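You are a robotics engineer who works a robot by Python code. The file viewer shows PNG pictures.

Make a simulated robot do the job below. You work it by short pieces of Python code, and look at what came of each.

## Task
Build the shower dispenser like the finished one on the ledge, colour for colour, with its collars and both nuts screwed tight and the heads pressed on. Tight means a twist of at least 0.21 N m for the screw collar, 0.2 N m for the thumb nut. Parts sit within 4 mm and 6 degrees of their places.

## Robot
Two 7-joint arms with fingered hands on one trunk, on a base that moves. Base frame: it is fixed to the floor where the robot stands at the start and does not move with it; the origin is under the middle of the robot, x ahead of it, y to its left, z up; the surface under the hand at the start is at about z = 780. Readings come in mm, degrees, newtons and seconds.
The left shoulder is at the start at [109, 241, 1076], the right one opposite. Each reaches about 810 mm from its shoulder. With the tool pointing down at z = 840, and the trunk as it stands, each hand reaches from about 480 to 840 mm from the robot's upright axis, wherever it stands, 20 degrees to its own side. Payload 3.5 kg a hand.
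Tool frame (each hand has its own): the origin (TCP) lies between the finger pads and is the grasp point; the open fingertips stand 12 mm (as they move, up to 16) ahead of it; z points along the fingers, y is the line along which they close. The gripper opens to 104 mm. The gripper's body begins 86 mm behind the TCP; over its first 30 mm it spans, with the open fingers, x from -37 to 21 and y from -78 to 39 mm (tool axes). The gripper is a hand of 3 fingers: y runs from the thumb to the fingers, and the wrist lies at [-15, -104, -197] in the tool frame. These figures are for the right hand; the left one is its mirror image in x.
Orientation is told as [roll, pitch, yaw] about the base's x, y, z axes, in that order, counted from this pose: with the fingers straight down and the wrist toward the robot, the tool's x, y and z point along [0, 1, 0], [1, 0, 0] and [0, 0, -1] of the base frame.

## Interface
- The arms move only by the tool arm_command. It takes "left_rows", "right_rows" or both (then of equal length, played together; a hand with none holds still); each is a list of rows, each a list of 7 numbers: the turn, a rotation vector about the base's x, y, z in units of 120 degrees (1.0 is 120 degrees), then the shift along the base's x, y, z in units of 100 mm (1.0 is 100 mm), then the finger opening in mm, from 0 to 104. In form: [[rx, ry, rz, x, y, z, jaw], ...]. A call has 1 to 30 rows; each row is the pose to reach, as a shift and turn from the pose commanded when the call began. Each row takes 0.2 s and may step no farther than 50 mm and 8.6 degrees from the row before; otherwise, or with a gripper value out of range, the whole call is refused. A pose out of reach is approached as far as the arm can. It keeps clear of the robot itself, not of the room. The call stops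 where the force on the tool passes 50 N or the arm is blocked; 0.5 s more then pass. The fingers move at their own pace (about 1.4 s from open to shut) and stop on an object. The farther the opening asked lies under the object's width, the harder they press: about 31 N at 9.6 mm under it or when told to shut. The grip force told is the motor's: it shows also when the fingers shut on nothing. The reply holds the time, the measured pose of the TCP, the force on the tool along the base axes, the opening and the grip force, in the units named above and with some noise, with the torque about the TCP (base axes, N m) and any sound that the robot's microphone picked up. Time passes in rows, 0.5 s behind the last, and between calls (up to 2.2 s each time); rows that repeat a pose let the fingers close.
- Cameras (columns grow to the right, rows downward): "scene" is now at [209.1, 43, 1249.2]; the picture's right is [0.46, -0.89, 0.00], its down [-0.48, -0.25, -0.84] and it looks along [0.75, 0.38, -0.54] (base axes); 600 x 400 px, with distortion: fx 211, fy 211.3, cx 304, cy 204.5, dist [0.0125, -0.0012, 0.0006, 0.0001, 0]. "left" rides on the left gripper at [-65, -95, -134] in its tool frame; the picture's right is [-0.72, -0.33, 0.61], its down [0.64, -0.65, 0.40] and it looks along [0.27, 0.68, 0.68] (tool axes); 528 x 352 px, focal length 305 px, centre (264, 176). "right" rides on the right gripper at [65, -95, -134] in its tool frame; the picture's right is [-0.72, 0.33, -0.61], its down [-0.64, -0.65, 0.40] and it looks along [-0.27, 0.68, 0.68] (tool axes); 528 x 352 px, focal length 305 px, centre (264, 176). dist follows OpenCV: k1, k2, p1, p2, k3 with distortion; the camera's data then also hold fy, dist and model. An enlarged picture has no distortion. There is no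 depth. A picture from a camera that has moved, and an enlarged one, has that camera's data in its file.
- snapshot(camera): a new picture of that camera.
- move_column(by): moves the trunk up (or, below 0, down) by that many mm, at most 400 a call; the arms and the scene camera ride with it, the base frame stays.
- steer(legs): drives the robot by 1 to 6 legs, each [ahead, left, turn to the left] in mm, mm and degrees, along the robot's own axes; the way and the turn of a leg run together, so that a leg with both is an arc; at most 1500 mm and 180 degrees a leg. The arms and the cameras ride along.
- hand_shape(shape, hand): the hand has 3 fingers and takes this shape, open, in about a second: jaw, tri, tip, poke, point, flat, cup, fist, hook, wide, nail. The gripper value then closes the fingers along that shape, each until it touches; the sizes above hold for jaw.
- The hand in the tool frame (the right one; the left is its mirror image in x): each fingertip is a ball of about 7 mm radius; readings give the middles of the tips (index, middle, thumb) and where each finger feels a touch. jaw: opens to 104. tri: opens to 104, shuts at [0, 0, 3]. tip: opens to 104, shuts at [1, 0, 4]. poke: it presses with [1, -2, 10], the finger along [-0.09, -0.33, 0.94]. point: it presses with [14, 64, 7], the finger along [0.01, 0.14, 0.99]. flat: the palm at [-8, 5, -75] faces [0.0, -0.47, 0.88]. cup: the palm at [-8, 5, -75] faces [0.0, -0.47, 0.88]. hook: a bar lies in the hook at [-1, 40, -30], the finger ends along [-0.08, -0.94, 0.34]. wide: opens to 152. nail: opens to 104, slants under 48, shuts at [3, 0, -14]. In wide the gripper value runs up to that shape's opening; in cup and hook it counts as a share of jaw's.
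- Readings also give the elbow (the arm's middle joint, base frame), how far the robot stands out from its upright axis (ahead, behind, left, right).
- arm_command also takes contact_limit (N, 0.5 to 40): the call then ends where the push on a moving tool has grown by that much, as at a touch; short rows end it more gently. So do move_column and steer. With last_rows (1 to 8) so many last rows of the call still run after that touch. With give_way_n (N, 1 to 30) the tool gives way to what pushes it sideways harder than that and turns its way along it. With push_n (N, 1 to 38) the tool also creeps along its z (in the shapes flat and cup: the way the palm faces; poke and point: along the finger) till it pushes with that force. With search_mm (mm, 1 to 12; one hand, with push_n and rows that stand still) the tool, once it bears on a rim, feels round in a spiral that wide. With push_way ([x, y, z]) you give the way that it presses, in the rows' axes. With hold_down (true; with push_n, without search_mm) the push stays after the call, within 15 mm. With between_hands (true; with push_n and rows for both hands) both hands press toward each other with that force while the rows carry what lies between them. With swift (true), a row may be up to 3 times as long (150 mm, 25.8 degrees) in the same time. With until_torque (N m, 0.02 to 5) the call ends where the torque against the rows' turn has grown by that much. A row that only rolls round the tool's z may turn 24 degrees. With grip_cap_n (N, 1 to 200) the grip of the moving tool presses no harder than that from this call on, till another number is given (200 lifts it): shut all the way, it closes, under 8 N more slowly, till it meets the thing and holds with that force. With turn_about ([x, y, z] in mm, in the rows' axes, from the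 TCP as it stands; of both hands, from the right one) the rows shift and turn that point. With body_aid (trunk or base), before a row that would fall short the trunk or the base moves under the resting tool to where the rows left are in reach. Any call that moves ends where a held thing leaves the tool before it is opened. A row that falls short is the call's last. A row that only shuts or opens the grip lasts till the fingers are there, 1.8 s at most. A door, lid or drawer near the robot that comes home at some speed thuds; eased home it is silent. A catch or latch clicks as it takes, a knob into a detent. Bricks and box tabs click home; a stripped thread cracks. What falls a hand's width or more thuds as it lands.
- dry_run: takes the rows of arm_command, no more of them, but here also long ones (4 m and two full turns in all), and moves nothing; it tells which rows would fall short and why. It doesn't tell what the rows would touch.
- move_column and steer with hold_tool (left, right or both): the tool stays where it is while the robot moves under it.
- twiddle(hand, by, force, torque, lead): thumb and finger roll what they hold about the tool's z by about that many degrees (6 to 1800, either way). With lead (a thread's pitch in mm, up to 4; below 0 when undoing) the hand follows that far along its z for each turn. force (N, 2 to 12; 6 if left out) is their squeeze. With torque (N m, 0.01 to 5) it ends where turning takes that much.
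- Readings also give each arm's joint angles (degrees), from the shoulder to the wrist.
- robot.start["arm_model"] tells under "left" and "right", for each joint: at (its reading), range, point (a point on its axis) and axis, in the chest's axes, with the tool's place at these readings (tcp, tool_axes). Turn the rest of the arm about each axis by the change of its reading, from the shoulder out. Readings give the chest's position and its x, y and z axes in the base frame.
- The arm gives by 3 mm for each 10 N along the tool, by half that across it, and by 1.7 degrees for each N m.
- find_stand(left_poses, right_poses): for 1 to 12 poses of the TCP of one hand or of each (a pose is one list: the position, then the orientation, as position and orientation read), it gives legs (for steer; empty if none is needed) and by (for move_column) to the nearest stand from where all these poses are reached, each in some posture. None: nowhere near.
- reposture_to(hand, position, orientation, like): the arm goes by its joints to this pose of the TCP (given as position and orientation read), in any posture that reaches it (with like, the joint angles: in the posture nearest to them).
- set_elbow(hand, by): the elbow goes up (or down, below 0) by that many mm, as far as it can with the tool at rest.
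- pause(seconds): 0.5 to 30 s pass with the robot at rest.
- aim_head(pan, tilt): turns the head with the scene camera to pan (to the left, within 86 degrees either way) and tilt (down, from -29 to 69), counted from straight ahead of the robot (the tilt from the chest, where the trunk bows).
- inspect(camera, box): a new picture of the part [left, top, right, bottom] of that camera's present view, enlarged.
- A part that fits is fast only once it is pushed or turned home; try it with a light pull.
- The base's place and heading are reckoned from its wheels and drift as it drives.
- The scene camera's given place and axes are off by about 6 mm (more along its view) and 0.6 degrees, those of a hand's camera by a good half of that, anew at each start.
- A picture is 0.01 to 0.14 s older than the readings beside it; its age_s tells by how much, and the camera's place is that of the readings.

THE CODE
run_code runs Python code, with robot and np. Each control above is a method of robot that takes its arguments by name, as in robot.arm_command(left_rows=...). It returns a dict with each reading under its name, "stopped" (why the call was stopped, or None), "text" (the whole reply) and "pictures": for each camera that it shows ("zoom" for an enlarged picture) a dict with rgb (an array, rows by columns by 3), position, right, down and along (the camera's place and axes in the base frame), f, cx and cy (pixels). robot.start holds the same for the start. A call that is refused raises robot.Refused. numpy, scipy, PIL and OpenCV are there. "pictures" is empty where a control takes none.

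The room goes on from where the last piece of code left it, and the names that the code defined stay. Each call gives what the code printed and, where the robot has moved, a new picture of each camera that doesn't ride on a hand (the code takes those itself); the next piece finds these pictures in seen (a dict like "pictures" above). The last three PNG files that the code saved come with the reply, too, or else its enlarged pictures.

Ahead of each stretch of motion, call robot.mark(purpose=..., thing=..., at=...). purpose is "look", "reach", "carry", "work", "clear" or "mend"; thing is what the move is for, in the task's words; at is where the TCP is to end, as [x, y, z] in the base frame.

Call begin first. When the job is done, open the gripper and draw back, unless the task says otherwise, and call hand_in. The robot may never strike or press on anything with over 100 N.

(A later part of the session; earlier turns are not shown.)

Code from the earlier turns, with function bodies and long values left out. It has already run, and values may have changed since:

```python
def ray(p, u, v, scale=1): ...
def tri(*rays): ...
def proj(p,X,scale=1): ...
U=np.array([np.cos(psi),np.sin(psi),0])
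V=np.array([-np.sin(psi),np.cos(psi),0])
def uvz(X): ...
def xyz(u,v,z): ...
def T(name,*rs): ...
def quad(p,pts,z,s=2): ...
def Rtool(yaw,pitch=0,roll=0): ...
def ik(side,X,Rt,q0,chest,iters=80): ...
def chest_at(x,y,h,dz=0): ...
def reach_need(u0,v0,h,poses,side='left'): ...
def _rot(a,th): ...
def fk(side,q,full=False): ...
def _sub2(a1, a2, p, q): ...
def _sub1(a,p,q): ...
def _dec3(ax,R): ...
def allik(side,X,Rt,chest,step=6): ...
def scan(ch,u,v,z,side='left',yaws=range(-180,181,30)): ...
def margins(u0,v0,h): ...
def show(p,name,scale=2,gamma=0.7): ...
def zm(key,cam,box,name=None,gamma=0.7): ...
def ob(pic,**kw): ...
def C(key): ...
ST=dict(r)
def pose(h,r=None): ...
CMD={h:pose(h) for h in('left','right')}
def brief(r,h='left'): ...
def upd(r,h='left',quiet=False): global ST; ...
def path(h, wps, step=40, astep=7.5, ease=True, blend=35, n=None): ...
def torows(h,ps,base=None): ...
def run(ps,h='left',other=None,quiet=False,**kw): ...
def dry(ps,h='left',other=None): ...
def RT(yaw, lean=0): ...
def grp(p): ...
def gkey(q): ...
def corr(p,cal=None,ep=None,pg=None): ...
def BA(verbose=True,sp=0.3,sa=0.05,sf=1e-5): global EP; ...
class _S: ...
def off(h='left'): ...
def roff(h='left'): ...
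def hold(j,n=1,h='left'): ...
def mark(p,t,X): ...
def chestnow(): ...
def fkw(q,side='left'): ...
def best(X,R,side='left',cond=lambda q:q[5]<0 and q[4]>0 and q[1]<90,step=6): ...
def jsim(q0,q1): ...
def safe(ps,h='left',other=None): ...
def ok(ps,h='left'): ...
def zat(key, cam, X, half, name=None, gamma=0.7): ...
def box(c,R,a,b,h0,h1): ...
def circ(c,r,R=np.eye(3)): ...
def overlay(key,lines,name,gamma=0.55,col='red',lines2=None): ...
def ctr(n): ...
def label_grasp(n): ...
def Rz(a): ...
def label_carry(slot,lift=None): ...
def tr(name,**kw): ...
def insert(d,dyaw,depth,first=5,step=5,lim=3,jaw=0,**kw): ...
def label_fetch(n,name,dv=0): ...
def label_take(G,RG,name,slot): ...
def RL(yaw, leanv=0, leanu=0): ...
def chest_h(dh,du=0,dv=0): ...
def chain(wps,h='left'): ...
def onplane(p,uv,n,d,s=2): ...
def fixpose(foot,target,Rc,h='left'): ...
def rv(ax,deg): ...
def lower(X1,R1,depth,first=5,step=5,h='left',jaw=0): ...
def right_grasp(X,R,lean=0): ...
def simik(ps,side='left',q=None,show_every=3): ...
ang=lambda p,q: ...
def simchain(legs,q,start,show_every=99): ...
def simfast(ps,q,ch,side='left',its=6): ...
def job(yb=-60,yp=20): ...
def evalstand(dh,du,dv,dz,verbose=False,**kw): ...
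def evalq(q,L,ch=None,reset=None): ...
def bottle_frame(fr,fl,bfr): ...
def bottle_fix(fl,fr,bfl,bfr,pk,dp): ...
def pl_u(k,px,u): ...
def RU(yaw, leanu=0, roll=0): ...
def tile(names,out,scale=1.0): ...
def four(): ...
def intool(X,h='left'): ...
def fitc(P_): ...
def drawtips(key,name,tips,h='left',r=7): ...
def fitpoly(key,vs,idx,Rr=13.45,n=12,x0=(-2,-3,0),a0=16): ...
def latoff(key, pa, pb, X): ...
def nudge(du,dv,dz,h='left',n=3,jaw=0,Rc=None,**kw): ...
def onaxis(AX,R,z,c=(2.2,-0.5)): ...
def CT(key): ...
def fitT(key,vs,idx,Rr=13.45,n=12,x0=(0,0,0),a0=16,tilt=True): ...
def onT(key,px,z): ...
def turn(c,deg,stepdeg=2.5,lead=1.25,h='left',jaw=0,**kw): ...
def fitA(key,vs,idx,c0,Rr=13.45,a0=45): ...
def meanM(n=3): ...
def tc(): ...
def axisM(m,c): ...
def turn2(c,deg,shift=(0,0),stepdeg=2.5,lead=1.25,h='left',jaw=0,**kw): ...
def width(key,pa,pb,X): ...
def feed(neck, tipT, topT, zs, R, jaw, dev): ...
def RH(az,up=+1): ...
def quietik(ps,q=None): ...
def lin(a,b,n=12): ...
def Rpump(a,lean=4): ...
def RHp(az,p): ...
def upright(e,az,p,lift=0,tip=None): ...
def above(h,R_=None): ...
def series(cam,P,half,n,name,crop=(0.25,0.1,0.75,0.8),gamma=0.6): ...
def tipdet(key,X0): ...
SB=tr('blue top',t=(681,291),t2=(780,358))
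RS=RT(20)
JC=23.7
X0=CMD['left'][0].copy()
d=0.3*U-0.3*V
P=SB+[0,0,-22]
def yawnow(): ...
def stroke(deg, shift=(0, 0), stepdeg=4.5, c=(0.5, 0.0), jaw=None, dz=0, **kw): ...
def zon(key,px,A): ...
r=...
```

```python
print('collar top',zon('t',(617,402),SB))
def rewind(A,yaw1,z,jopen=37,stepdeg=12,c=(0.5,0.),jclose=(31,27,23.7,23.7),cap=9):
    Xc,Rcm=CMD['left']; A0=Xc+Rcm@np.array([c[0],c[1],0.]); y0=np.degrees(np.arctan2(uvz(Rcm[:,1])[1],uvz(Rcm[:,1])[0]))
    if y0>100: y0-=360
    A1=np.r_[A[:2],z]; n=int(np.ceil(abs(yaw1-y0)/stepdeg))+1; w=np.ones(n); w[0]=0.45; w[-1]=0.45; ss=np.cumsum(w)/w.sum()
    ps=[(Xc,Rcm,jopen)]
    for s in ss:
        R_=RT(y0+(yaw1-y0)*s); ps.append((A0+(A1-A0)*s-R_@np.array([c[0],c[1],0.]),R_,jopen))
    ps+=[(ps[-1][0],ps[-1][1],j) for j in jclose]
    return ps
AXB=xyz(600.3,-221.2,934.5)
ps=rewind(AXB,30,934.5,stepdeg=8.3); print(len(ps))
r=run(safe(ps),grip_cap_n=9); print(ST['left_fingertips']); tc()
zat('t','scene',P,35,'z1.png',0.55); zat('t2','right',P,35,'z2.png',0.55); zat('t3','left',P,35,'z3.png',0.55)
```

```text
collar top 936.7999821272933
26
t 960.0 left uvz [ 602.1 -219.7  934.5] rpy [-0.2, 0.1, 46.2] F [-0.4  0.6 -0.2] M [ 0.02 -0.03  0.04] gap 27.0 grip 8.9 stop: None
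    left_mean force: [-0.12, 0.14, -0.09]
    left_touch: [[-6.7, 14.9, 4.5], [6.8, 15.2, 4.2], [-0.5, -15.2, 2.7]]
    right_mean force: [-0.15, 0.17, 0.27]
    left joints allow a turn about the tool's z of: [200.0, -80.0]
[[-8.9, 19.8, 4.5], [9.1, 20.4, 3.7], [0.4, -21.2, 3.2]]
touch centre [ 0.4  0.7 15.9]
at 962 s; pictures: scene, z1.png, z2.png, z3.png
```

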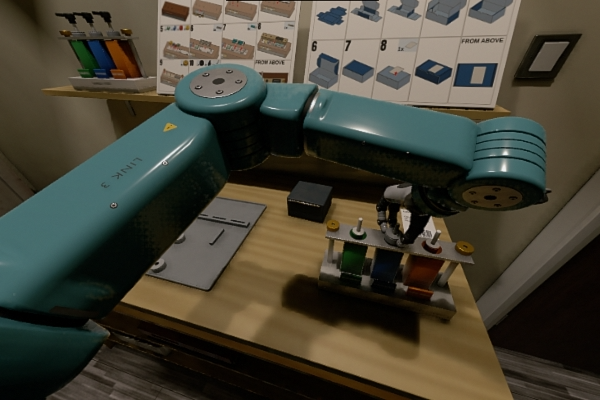

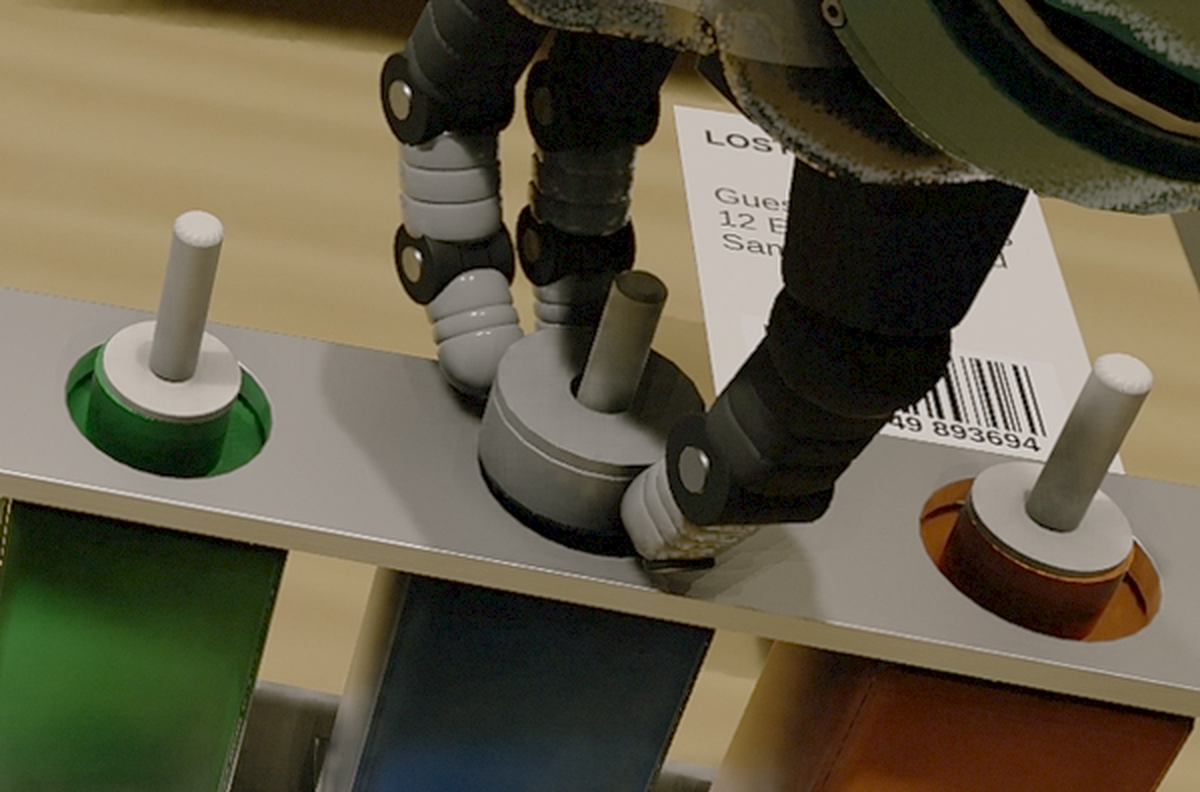

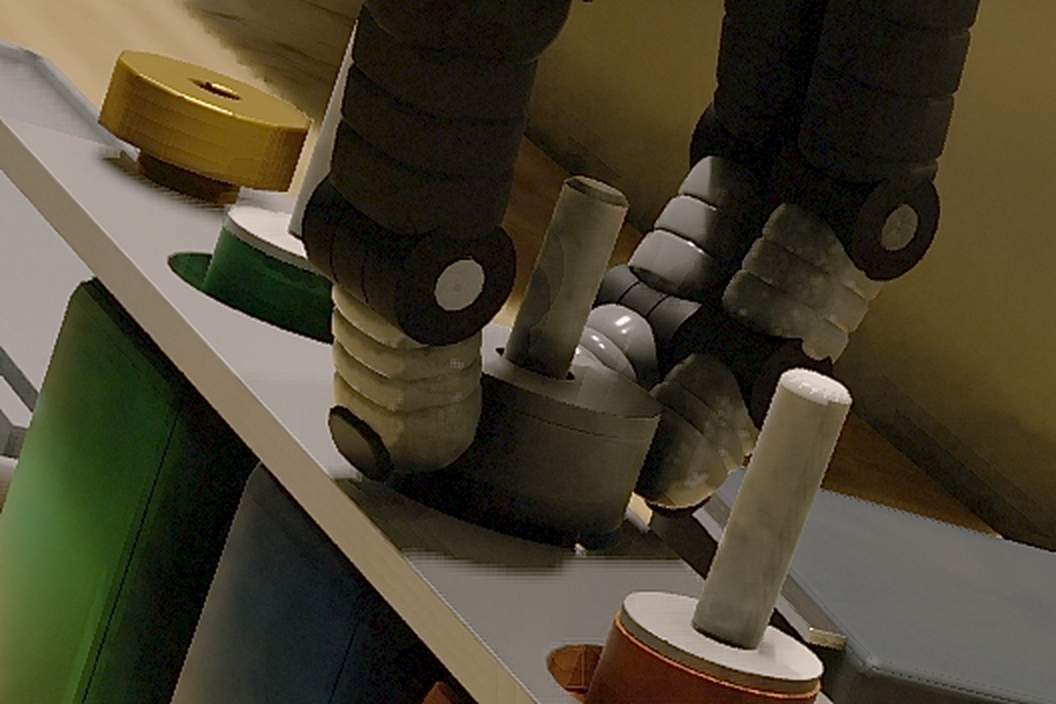

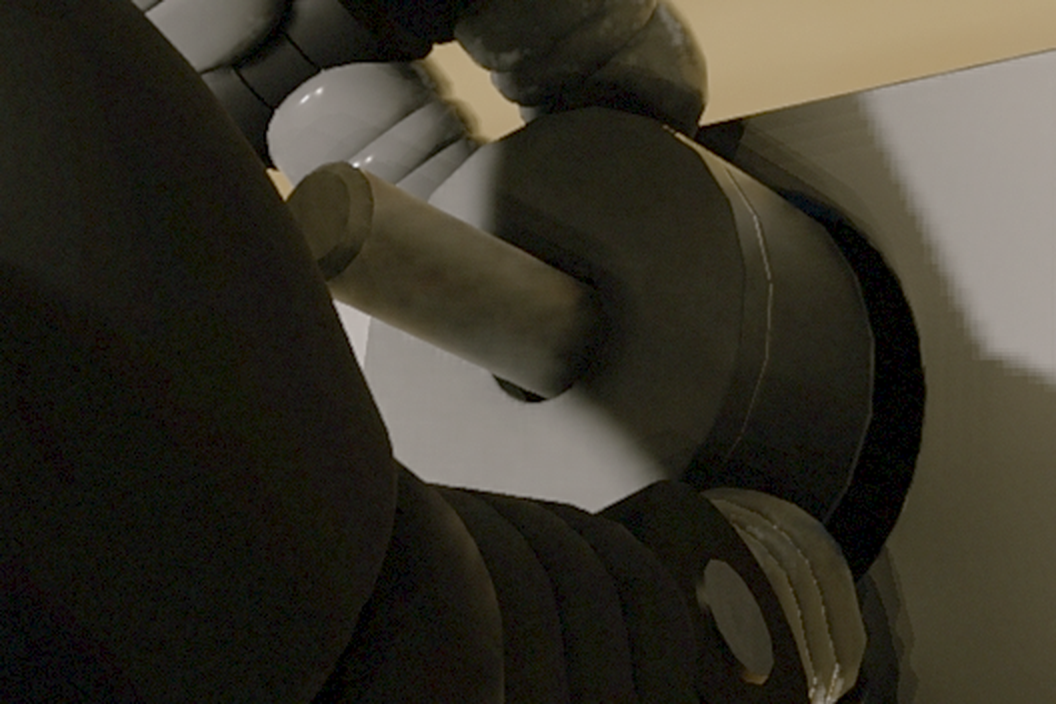

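```python
print('collar top',zon('t2',(535,364),SB))
def fullstroke(total,nseg,push=2,ut=0.12,stepdeg=6,shifts=None):
    for i in range(nseg):
        r=stroke(total/nseg,(0,0) if shifts is None else shifts[i],stepdeg=stepdeg,push_n=push,until_torque=ut)
        if r['stopped'] or np.hypot(*r['left_force'][:2])>3: return False
    return True
ok=fullstroke(165,2,shifts=[(-1,-1),(0,0)]); print(ok,ST['left_fingertips'])
zat('t','scene',P,35,'z1.png',0.55); zat('t3','left',P,35,'z3.png',0.55)
```

```text
collar top 935.8470690006537
t 966.9 left uvz [ 600.5 -221.3  933.1] rpy [-0.2, 0.1, -36.0] F [ 0.4 -0.   1.7] M [ 0.02 -0.04  0.03] gap 25.4 grip 6.4 stop: None
    left_touch: [[-5.5, 15.1, 3.9], [6.5, 14.3, 3.5], [-1.3, -15.5, 3.0]]
    left joints allow a turn about the tool's z of: [120.0, -160.0]
t 970.2 left uvz [ 602.  -220.3  931.7] rpy [0.3, -0.2, -118.7] F [0.3 0.8 2.1] M [-0.01  0.    0.05] gap 27.6 grip 9.4 stop: None
    left_touch: [[-6.5, 16.3, 4.8], [7.0, 15.3, 3.8], [-0.5, -16.7, 3.0]]
    left joints allow a turn about the tool's z of: [40.0, -240.0]
True [[-8.9, 19.8, 4.5], [8.6, 19.7, 2.7], [0.4, -19.5, 1.9]]
at 971 s; pictures: scene, z1.png, z3.png
```

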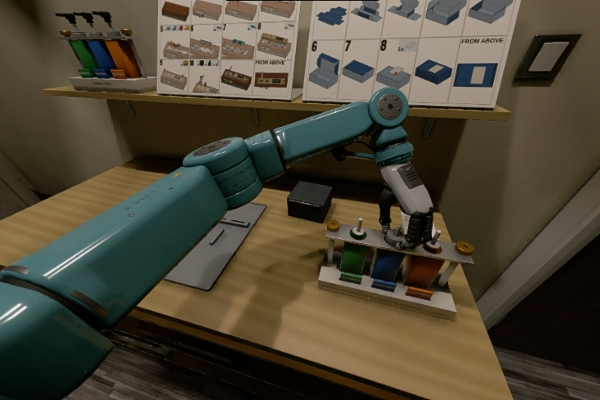

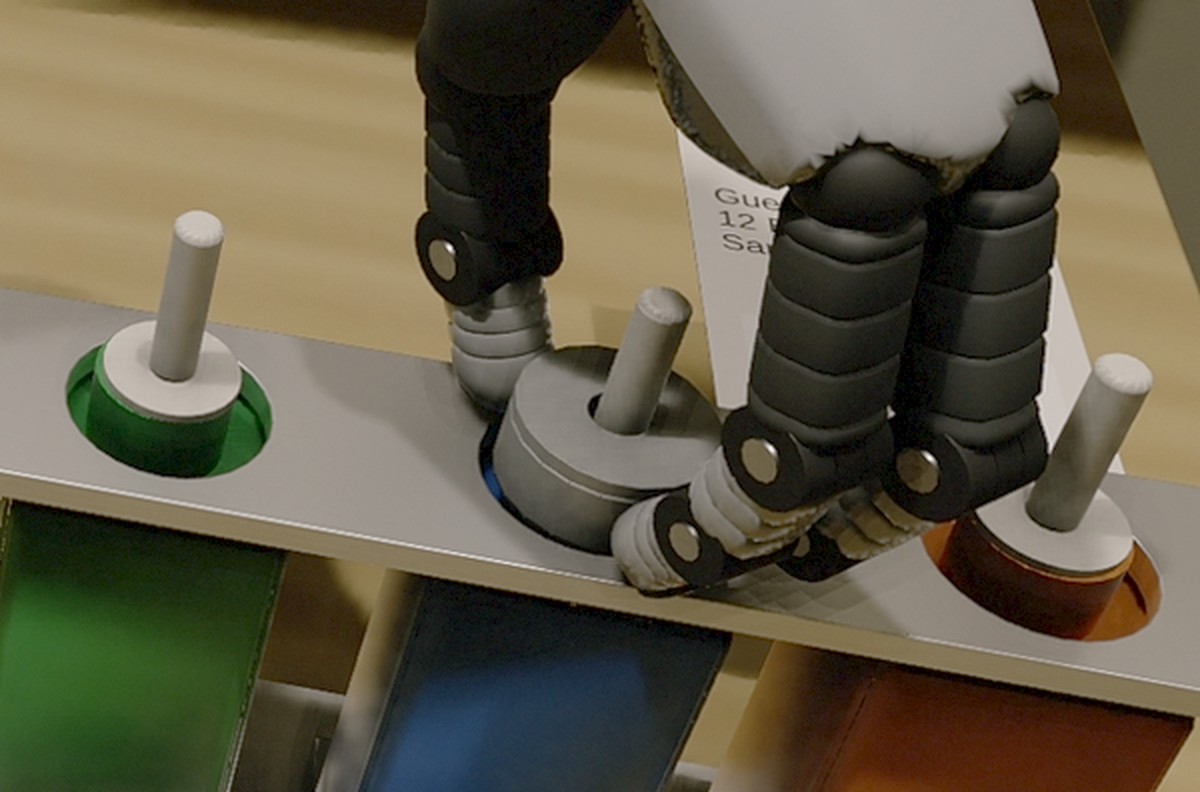

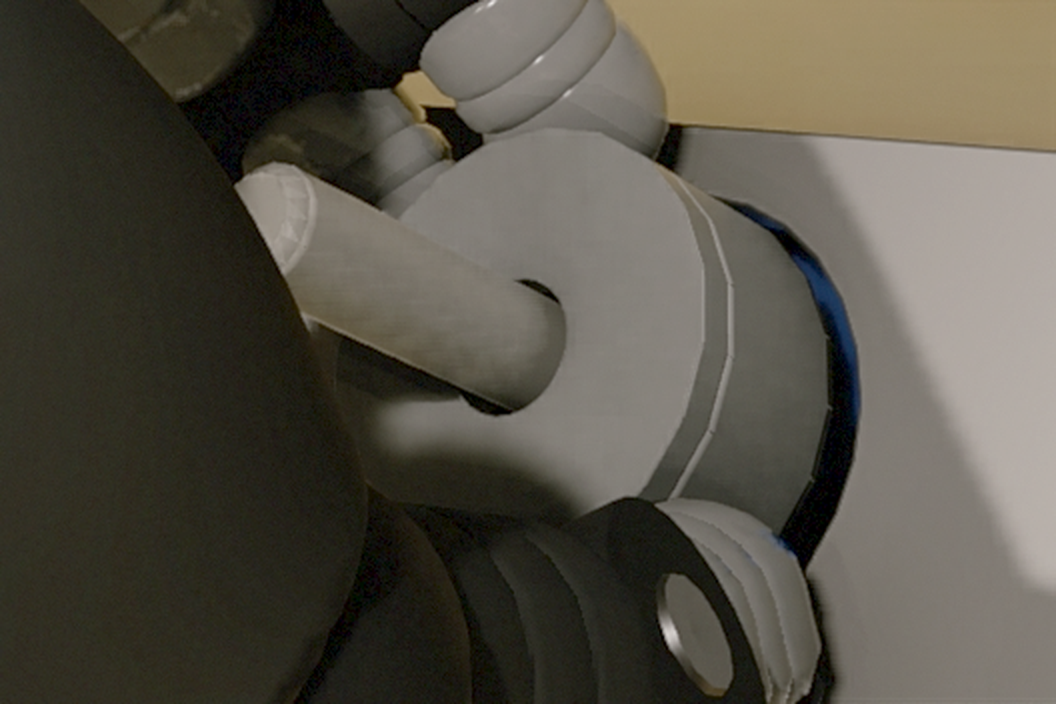

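```python
AXB=xyz(600.6,-220.9,933)
r=run(safe(rewind(AXB,30,933.3,stepdeg=8.3,jclose=(31,27,23.7))),grip_cap_n=9); tc()
r=stroke(165,(0,0),stepdeg=6,dz=-1.0,until_torque=0.1); print(ST['left_fingertips'])
zat('t','scene',P,35,'z1.png',0.55); zat('t3','left',P,35,'z3.png',0.55)
```

```text
t 980.5 left uvz [ 599.4 -222.   931.8] rpy [-0.1, 0.0, 46.6] F [-0.4  0.   0.6] M [-0.01 -0.01  0.04] gap 25.9 grip 8.5 stop: None
    left_mean force: [0.31, -0.02, -0.02]
    left_touch: [[-5.6, 16.0, 3.5], [5.8, 15.9, 3.4], [0.0, -13.7, 2.7]]
    right_mean force: [-0.1, 0.04, -0.05]
    left joints allow a turn about the tool's z of: [200.0, -80.0]
touch centre [-0.   1.7 15.4]
t 986.5 left uvz [ 598.8 -221.2  932.6] rpy [0.0, -0.2, -118.5] F [3.3 1.3 2.3] M [ 0.1  -0.09  0.08] gap 25.9 grip 7.9 stop: None
    left_touch: [[-7.3, 14.2, 3.4], [7.2, 14.9, 4.3], [-0.5, -17.0, 5.3]]
    left joints allow a turn about the tool's z of: [40.0, -240.0]
[[-9.0, 20.2, 4.6], [8.6, 19.2, 3.9], [-1.0, -20.0, 3.0]]
at 987 s; pictures: scene, z1.png, z3.png
```

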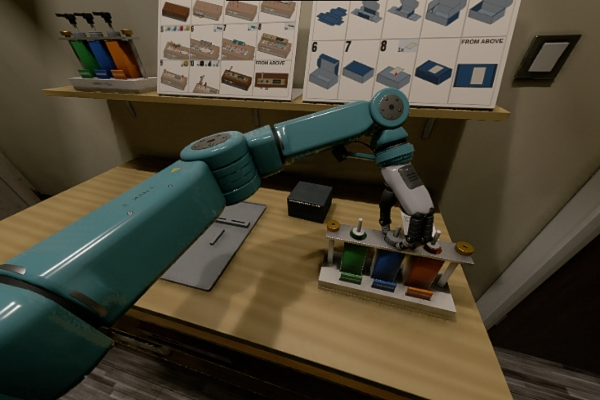

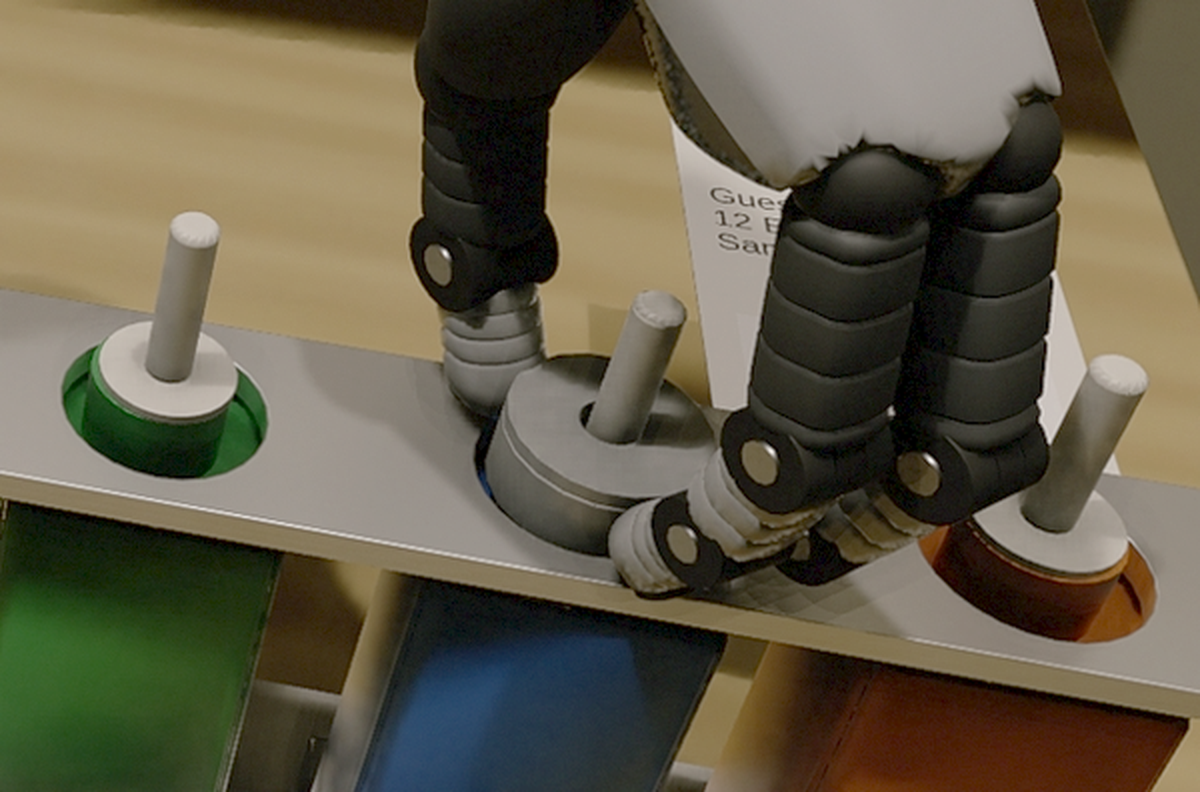

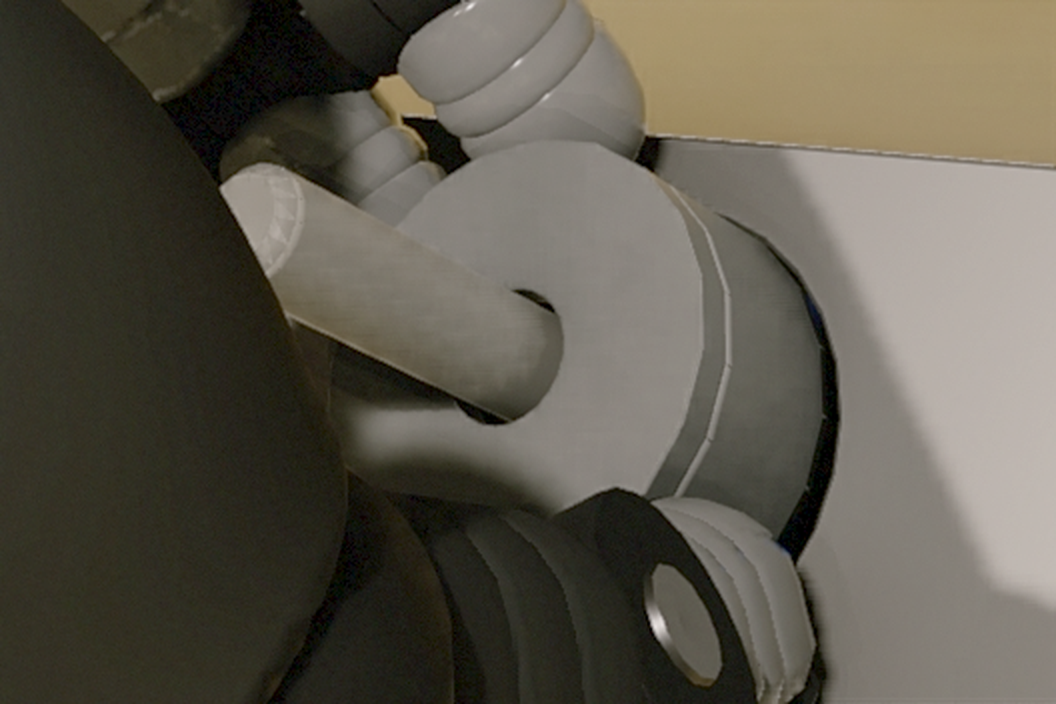

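```python
AXB=xyz(601.0,-220.4,933)
r=run(safe(rewind(AXB,30,933.8,stepdeg=8.3,jclose=(31,27,23.7))),grip_cap_n=9); tc()
m0=meanM(2)
r=stroke(80,(0,0),stepdeg=5,dz=-0.4,until_torque=0.08); print(ST['left_fingertips']); m=meanM(2)
zat('t2','right',P,35,'z2.png',0.55); zat('t3','left',P,35,'z3.png',0.55)
```

```text
t 997.3 left uvz [ 600.7 -221.4  935. ] rpy [-0.3, 0.1, 46.3] F [-0.1 -0.1  0.9] M [ 0.03 -0.01  0.  ] gap 28.5 grip 6.4 stop: None
    left_mean force: [-0.21, 0.42, -0.25]
    left_touch: [[-4.9, 17.9, 4.3], [7.6, 15.8, 3.9], [-0.6, -13.8, 3.2]]
    right_mean force: [0.25, 0.05, -0.27]
    left joints allow a turn about the tool's z of: [200.0, -80.0]
touch centre [-1.1  2.3 16.1]
M,F [-0.02 -0.01  0.01 -0.22 -0.04  1.2 ] [ 0.02 -0.01]
t 1002.2 left uvz [ 598.9 -222.4  932.8] rpy [0.0, 0.0, -33.3] F [-0.2  0.8 -0.3] M [ 0.05 -0.04  0.02] gap 26.7 grip 8.0 stop: None
    left_touch: [[-6.6, 16.2, 4.7], [7.8, 15.1, 3.4], [0.4, -14.0, 2.1]]
    left joints allow a turn about the tool's z of: [120.0, -160.0]
[[-9.9, 20.8, 4.0], [9.3, 19.9, 3.9], [0.1, -18.3, 2.6]]
M,F [ 0.02 -0.04  0.03  0.37 -0.16 -0.05] [0.03 0.03]
at 1004 s; pictures: scene, z2.png, z3.png
```

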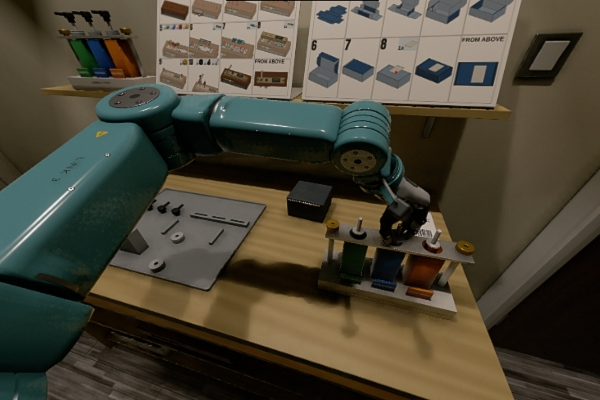

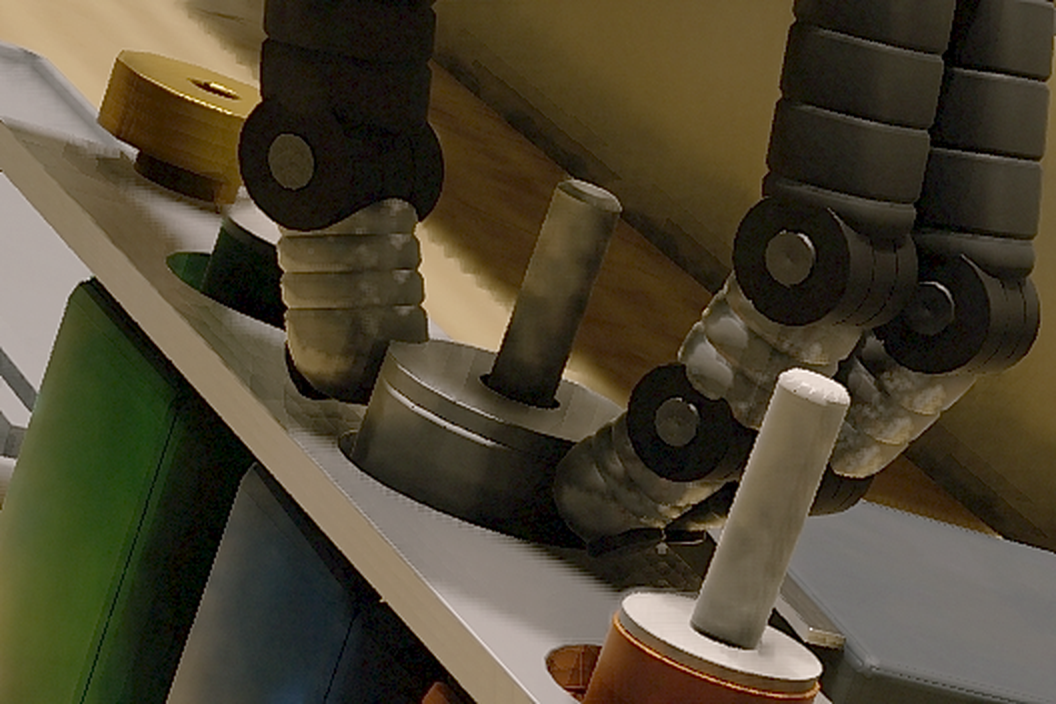

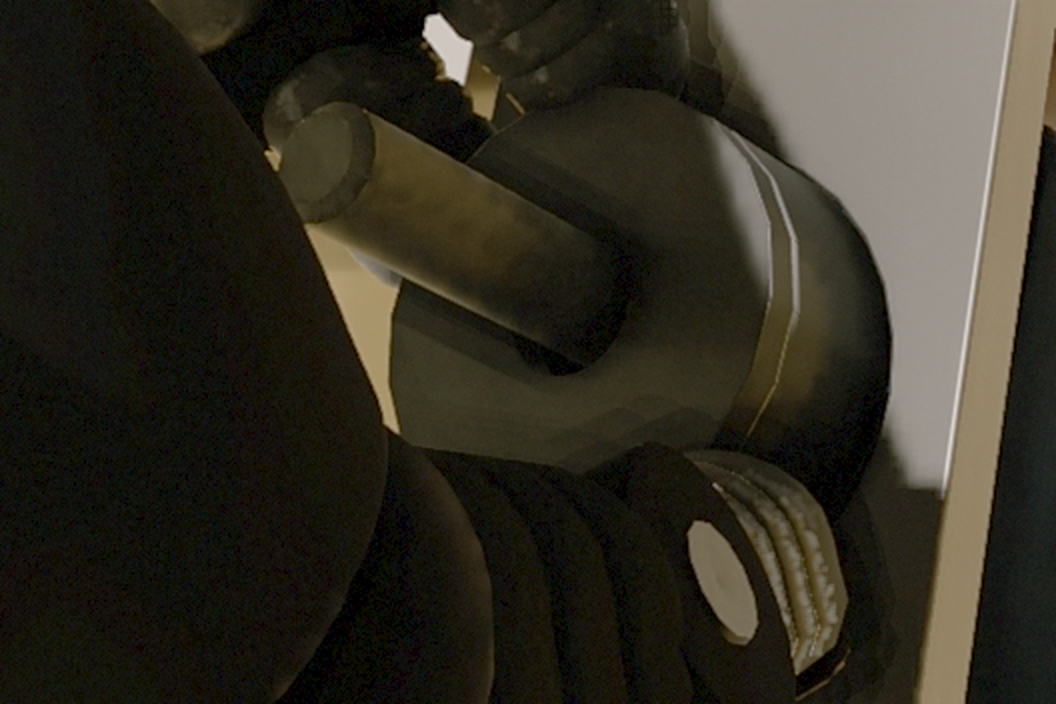

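```python
print('collar top',zon('t2',(520,391),SB), uvz(CMD['left'][0]))
r=stroke(60,(0.8,0.8),stepdeg=4,dz=-0.2,until_torque=0.07); print(ST['left_fingertips']); m=meanM(2); tc()
zat('t','scene',P,35,'z1.png',0.55); zat('t3','left',P,35,'z3.png',0.55)
```

```text
collar top 931.9120243684908 [ 600.62 -220.72  933.4 ]
t 1009.6 left uvz [ 601.  -219.5  933.9] rpy [-0.2, 0.0, -93.4] F [ 0.2 -0.1 -0.1] M [0.01 0.03 0.03] gap 26.6 grip 7.7 stop: None
    left_touch: [[-6.4, 16.3, 2.9], [6.7, 17.0, 4.4], [-0.2, -14.4, 2.8]]
    left joints allow a turn about the tool's z of: [60.0, -220.0]
[[-9.9, 20.8, 4.0], [9.3, 19.9, 3.9], [0.1, -18.3, 2.6]]
M,F [ 0.03 -0.01  0.06  0.25  0.5   0.15] [0.04 0.07]
touch centre [ 0.3  1.5 15.8]
at 1012 s; pictures: scene, z1.png, z3.png
```

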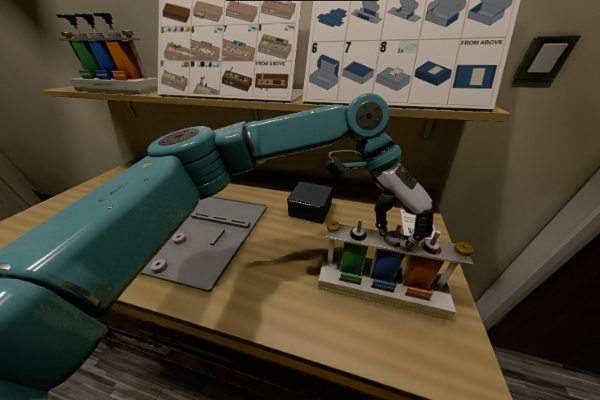

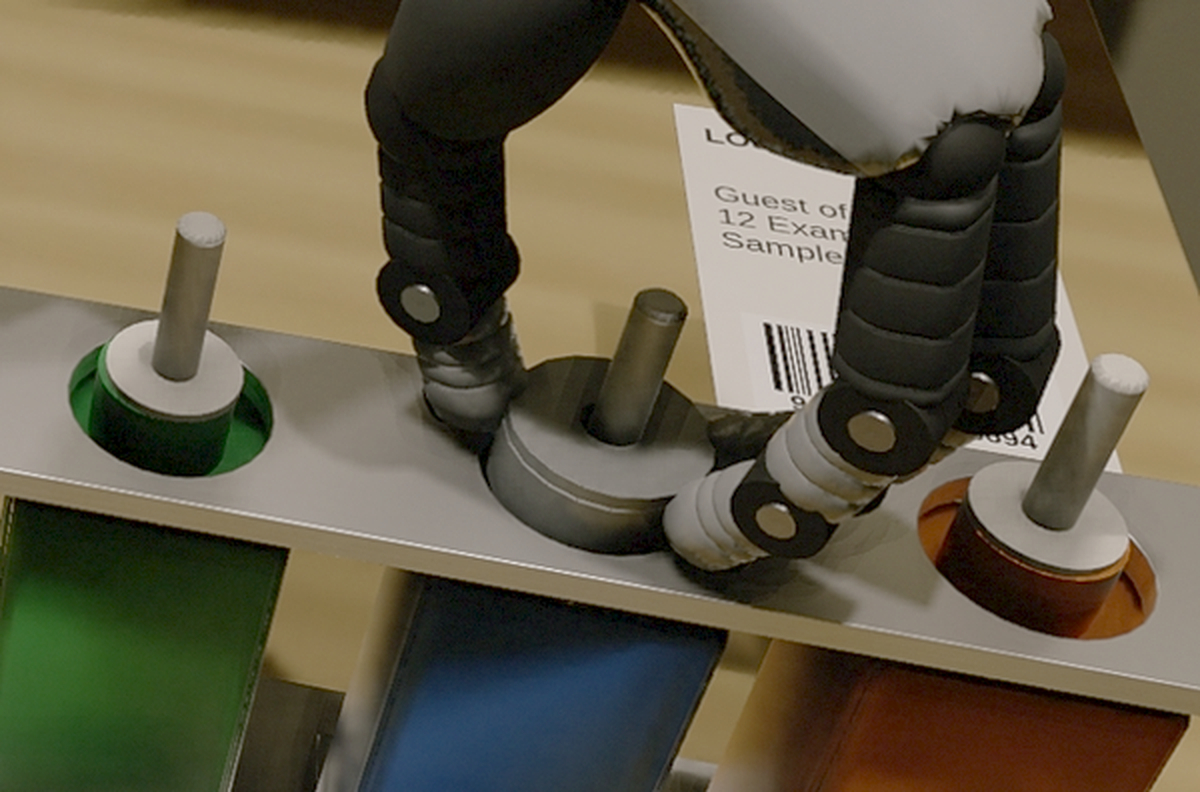

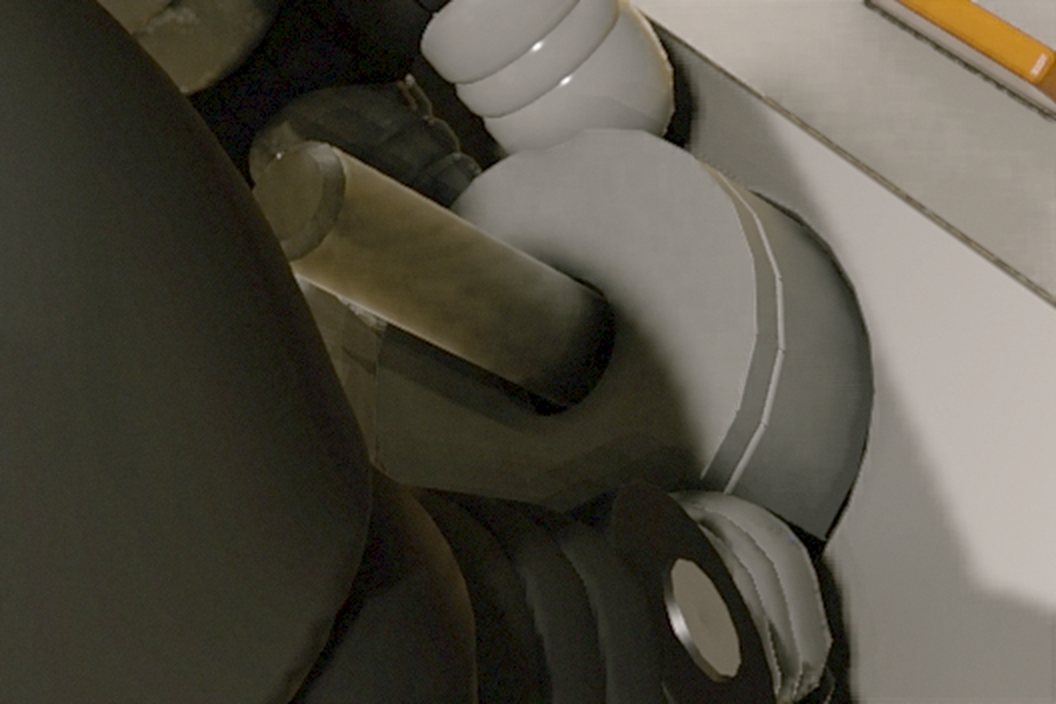

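```python
AXB=xyz(601.2,-220.2,933)
r=run(safe(rewind(AXB,15,932.6,stepdeg=8.3,jclose=(31,27,23.7,20,20))),grip_cap_n=18); tc(); JC=20
m0=meanM(2); print(ST['left_fingertips'])
zat('t2','right',P,35,'z2.png',0.55); zat('t3','left',P,35,'z3.png',0.55)
```

```text
t 1020.2 left uvz [ 600.2 -221.4  933.1] rpy [-0.1, 0.0, 31.4] F [ 0.7 -0.5 -0.7] M [-0.03 -0.05 -0.04] gap 25.9 grip 18.3 stop: None
    left_mean force: [0.04, -0.02, 0.09]
    left_touch: [[-6.3, 15.5, 3.9], [6.4, 16.1, 2.8], [-1.0, -13.4, 2.4]]
    right_mean force: [-0.01, 0.0, 0.2]
    left joints allow a turn about the tool's z of: [190.0, -90.0]
touch centre [ 0.7  1.8 15.3]
M,F [0.   0.01 0.   0.17 0.21 0.1 ] [ 0.02 -0.02]
[[-6.6, 19.8, 3.6], [9.4, 19.9, 4.1], [0.5, -18.2, 2.3]]
at 1022 s; pictures: scene, z2.png, z3.png
```

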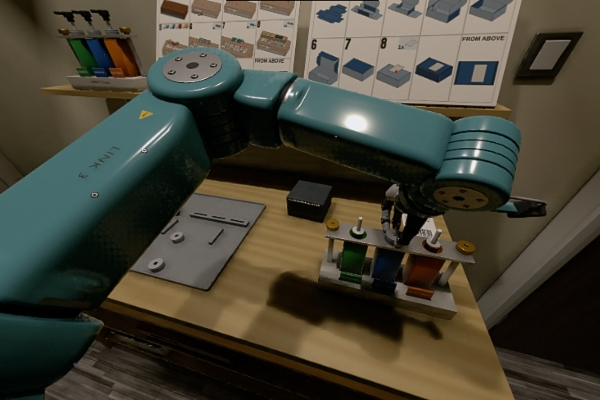

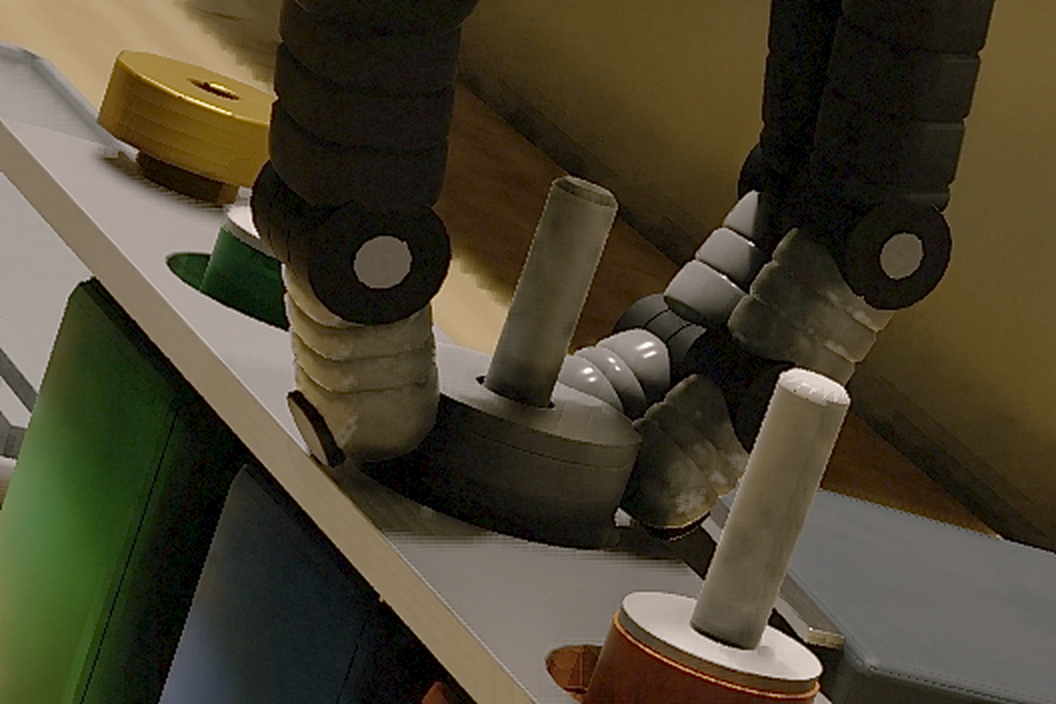

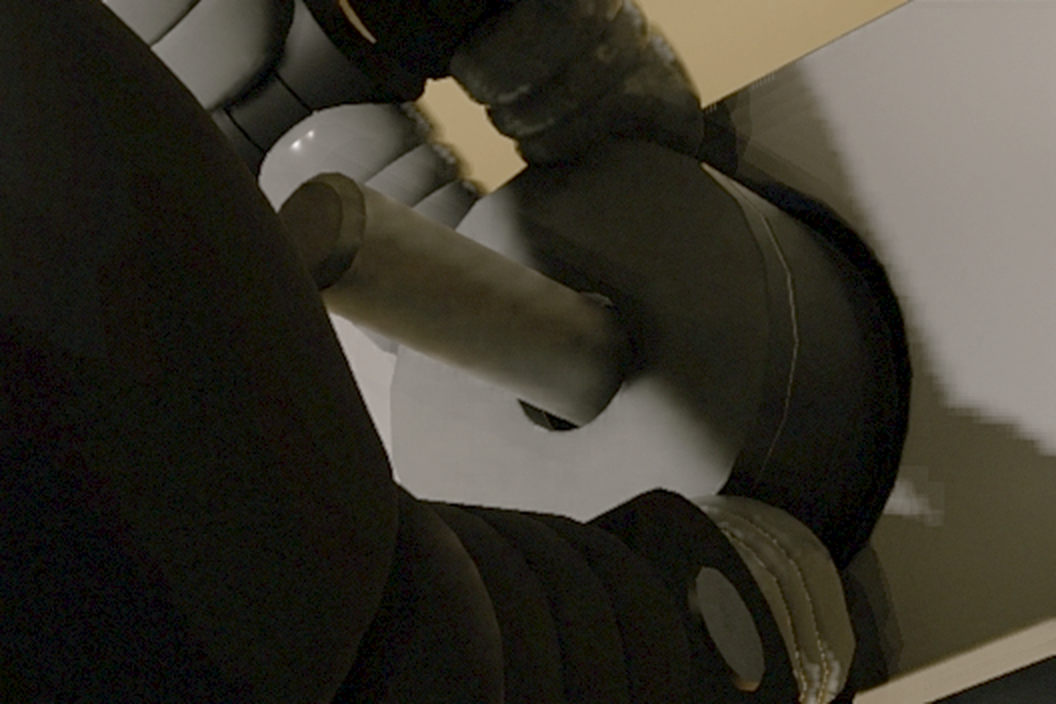

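```python
cc=(0.7,1.5)
r=stroke(30,(0,0),stepdeg=3,c=cc,dz=-0.6,until_torque=0.24); print(ST['left_fingertips']); m=meanM(2); axisM(m,cc); tc()
zat('t2','right',P,35,'z2.png',0.55); zat('t3','left',P,35,'z3.png',0.55)
```

```text
t 1026.9 left uvz [ 599.3 -220.4  931.2] rpy [-0.5, -0.1, 1.4] F [0.6 0.6 3.8] M [-0.07 -0.12  0.04] gap 24.7 grip 17.1 stop: None
    left_touch: [[-5.8, 17.5, 6.2], [6.6, 16.2, 4.7], [0.2, -13.9, 3.9]]
    left joints allow a turn about the tool's z of: [160.0, -120.0]
[[-9.6, 20.3, 3.7], [8.8, 20.5, 3.7], [1.4, -17.7, 1.7]]
M,F [-0.02 -0.01 -0.01 -0.16  0.52 -0.1 ] [ 0.01 -0.02]
axis torque -0.006 F tool [ 0.5 -0.3 -0. ]
touch centre [ 0.1  2.  15.6]
at 1029 s; pictures: scene, z2.png, z3.png
```

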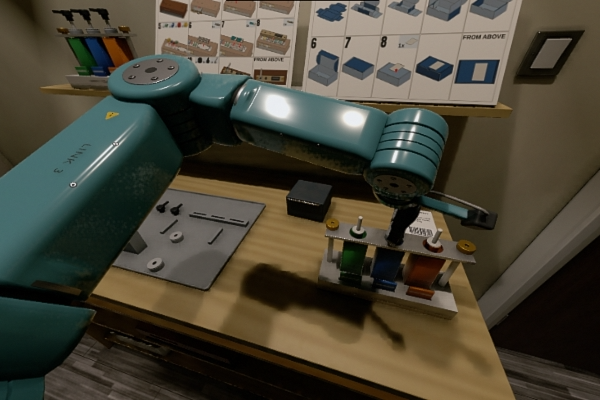

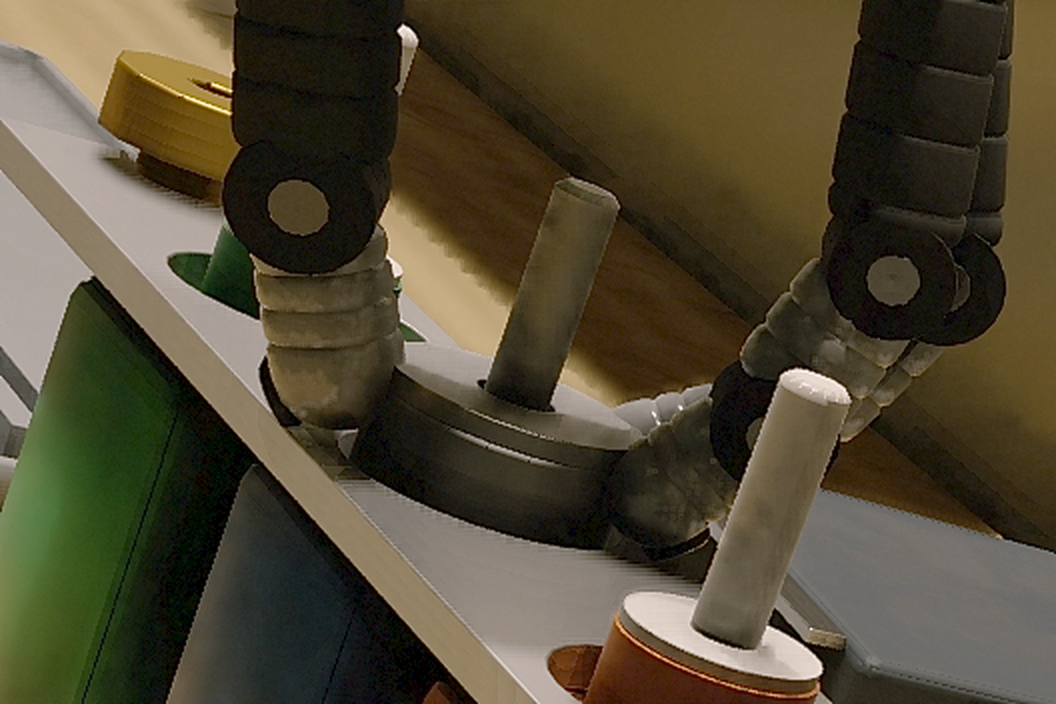

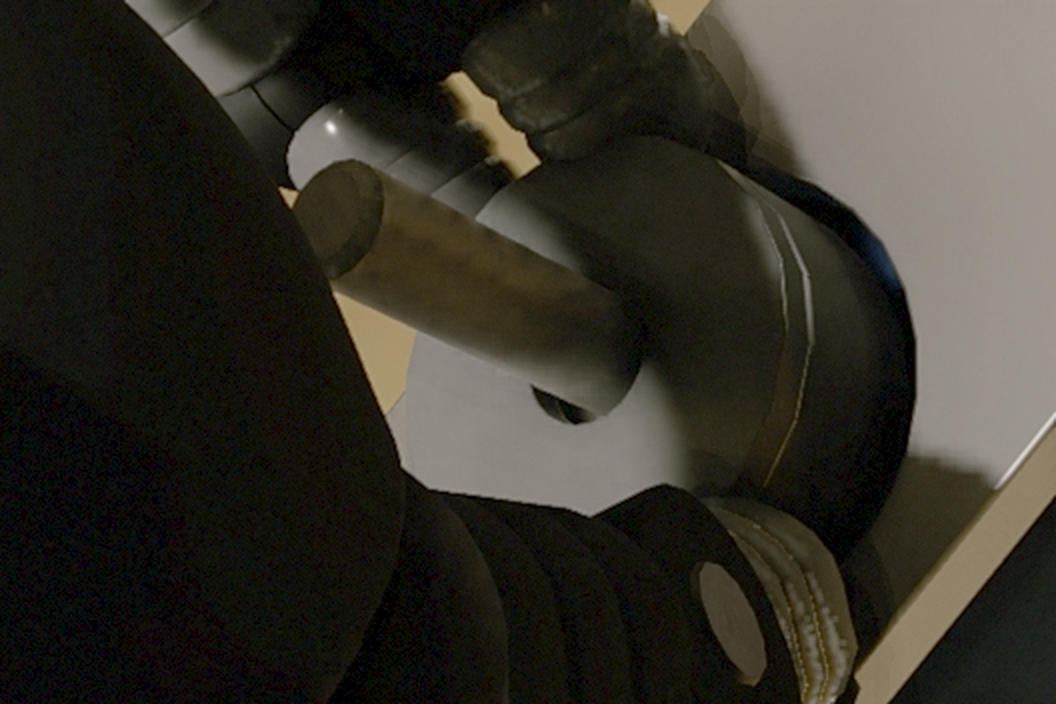

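```python
print('collar top',zon('t2',(516,396),SB), uvz(CMD['left'][0]))
r=stroke(51,(0.3,0),stepdeg=3,c=cc,dz=0.3,until_torque=0.2); print(ST['left_fingertips']); m=meanM(2); axisM(m,cc); tc()
zat('t2','right',P,35,'z2.png',0.55); zat('t3','left',P,35,'z3.png',0.55)
```

```text
collar top 931.0558441651724 [ 600.97 -219.91  932.  ]
t 1034.8 left uvz [ 600.1 -218.9  931. ] rpy [-0.1, -0.2, -49.6] F [-0.7 -0.1 -0.1] M [ 0.02 -0.01  0.06] gap 25.1 grip 16.7 stop: None
    left_touch: [[-5.7, 15.9, 4.5], [7.3, 15.4, 3.8], [0.3, -14.0, 3.5]]
    left joints allow a turn about the tool's z of: [110.0, -170.0]
[[-8.1, 20.1, 4.3], [8.4, 18.9, 3.5], [0.4, -18.7, 2.7]]
M,F [ 0.05 -0.    0.02  0.03  0.82 -0.15] [0.04 0.  ]
axis torque 0.019 F tool [ 0.4 -0.7 -0. ]
touch centre [-0.8  1.1 15.7]
at 1037 s; pictures: scene, z2.png, z3.png
```

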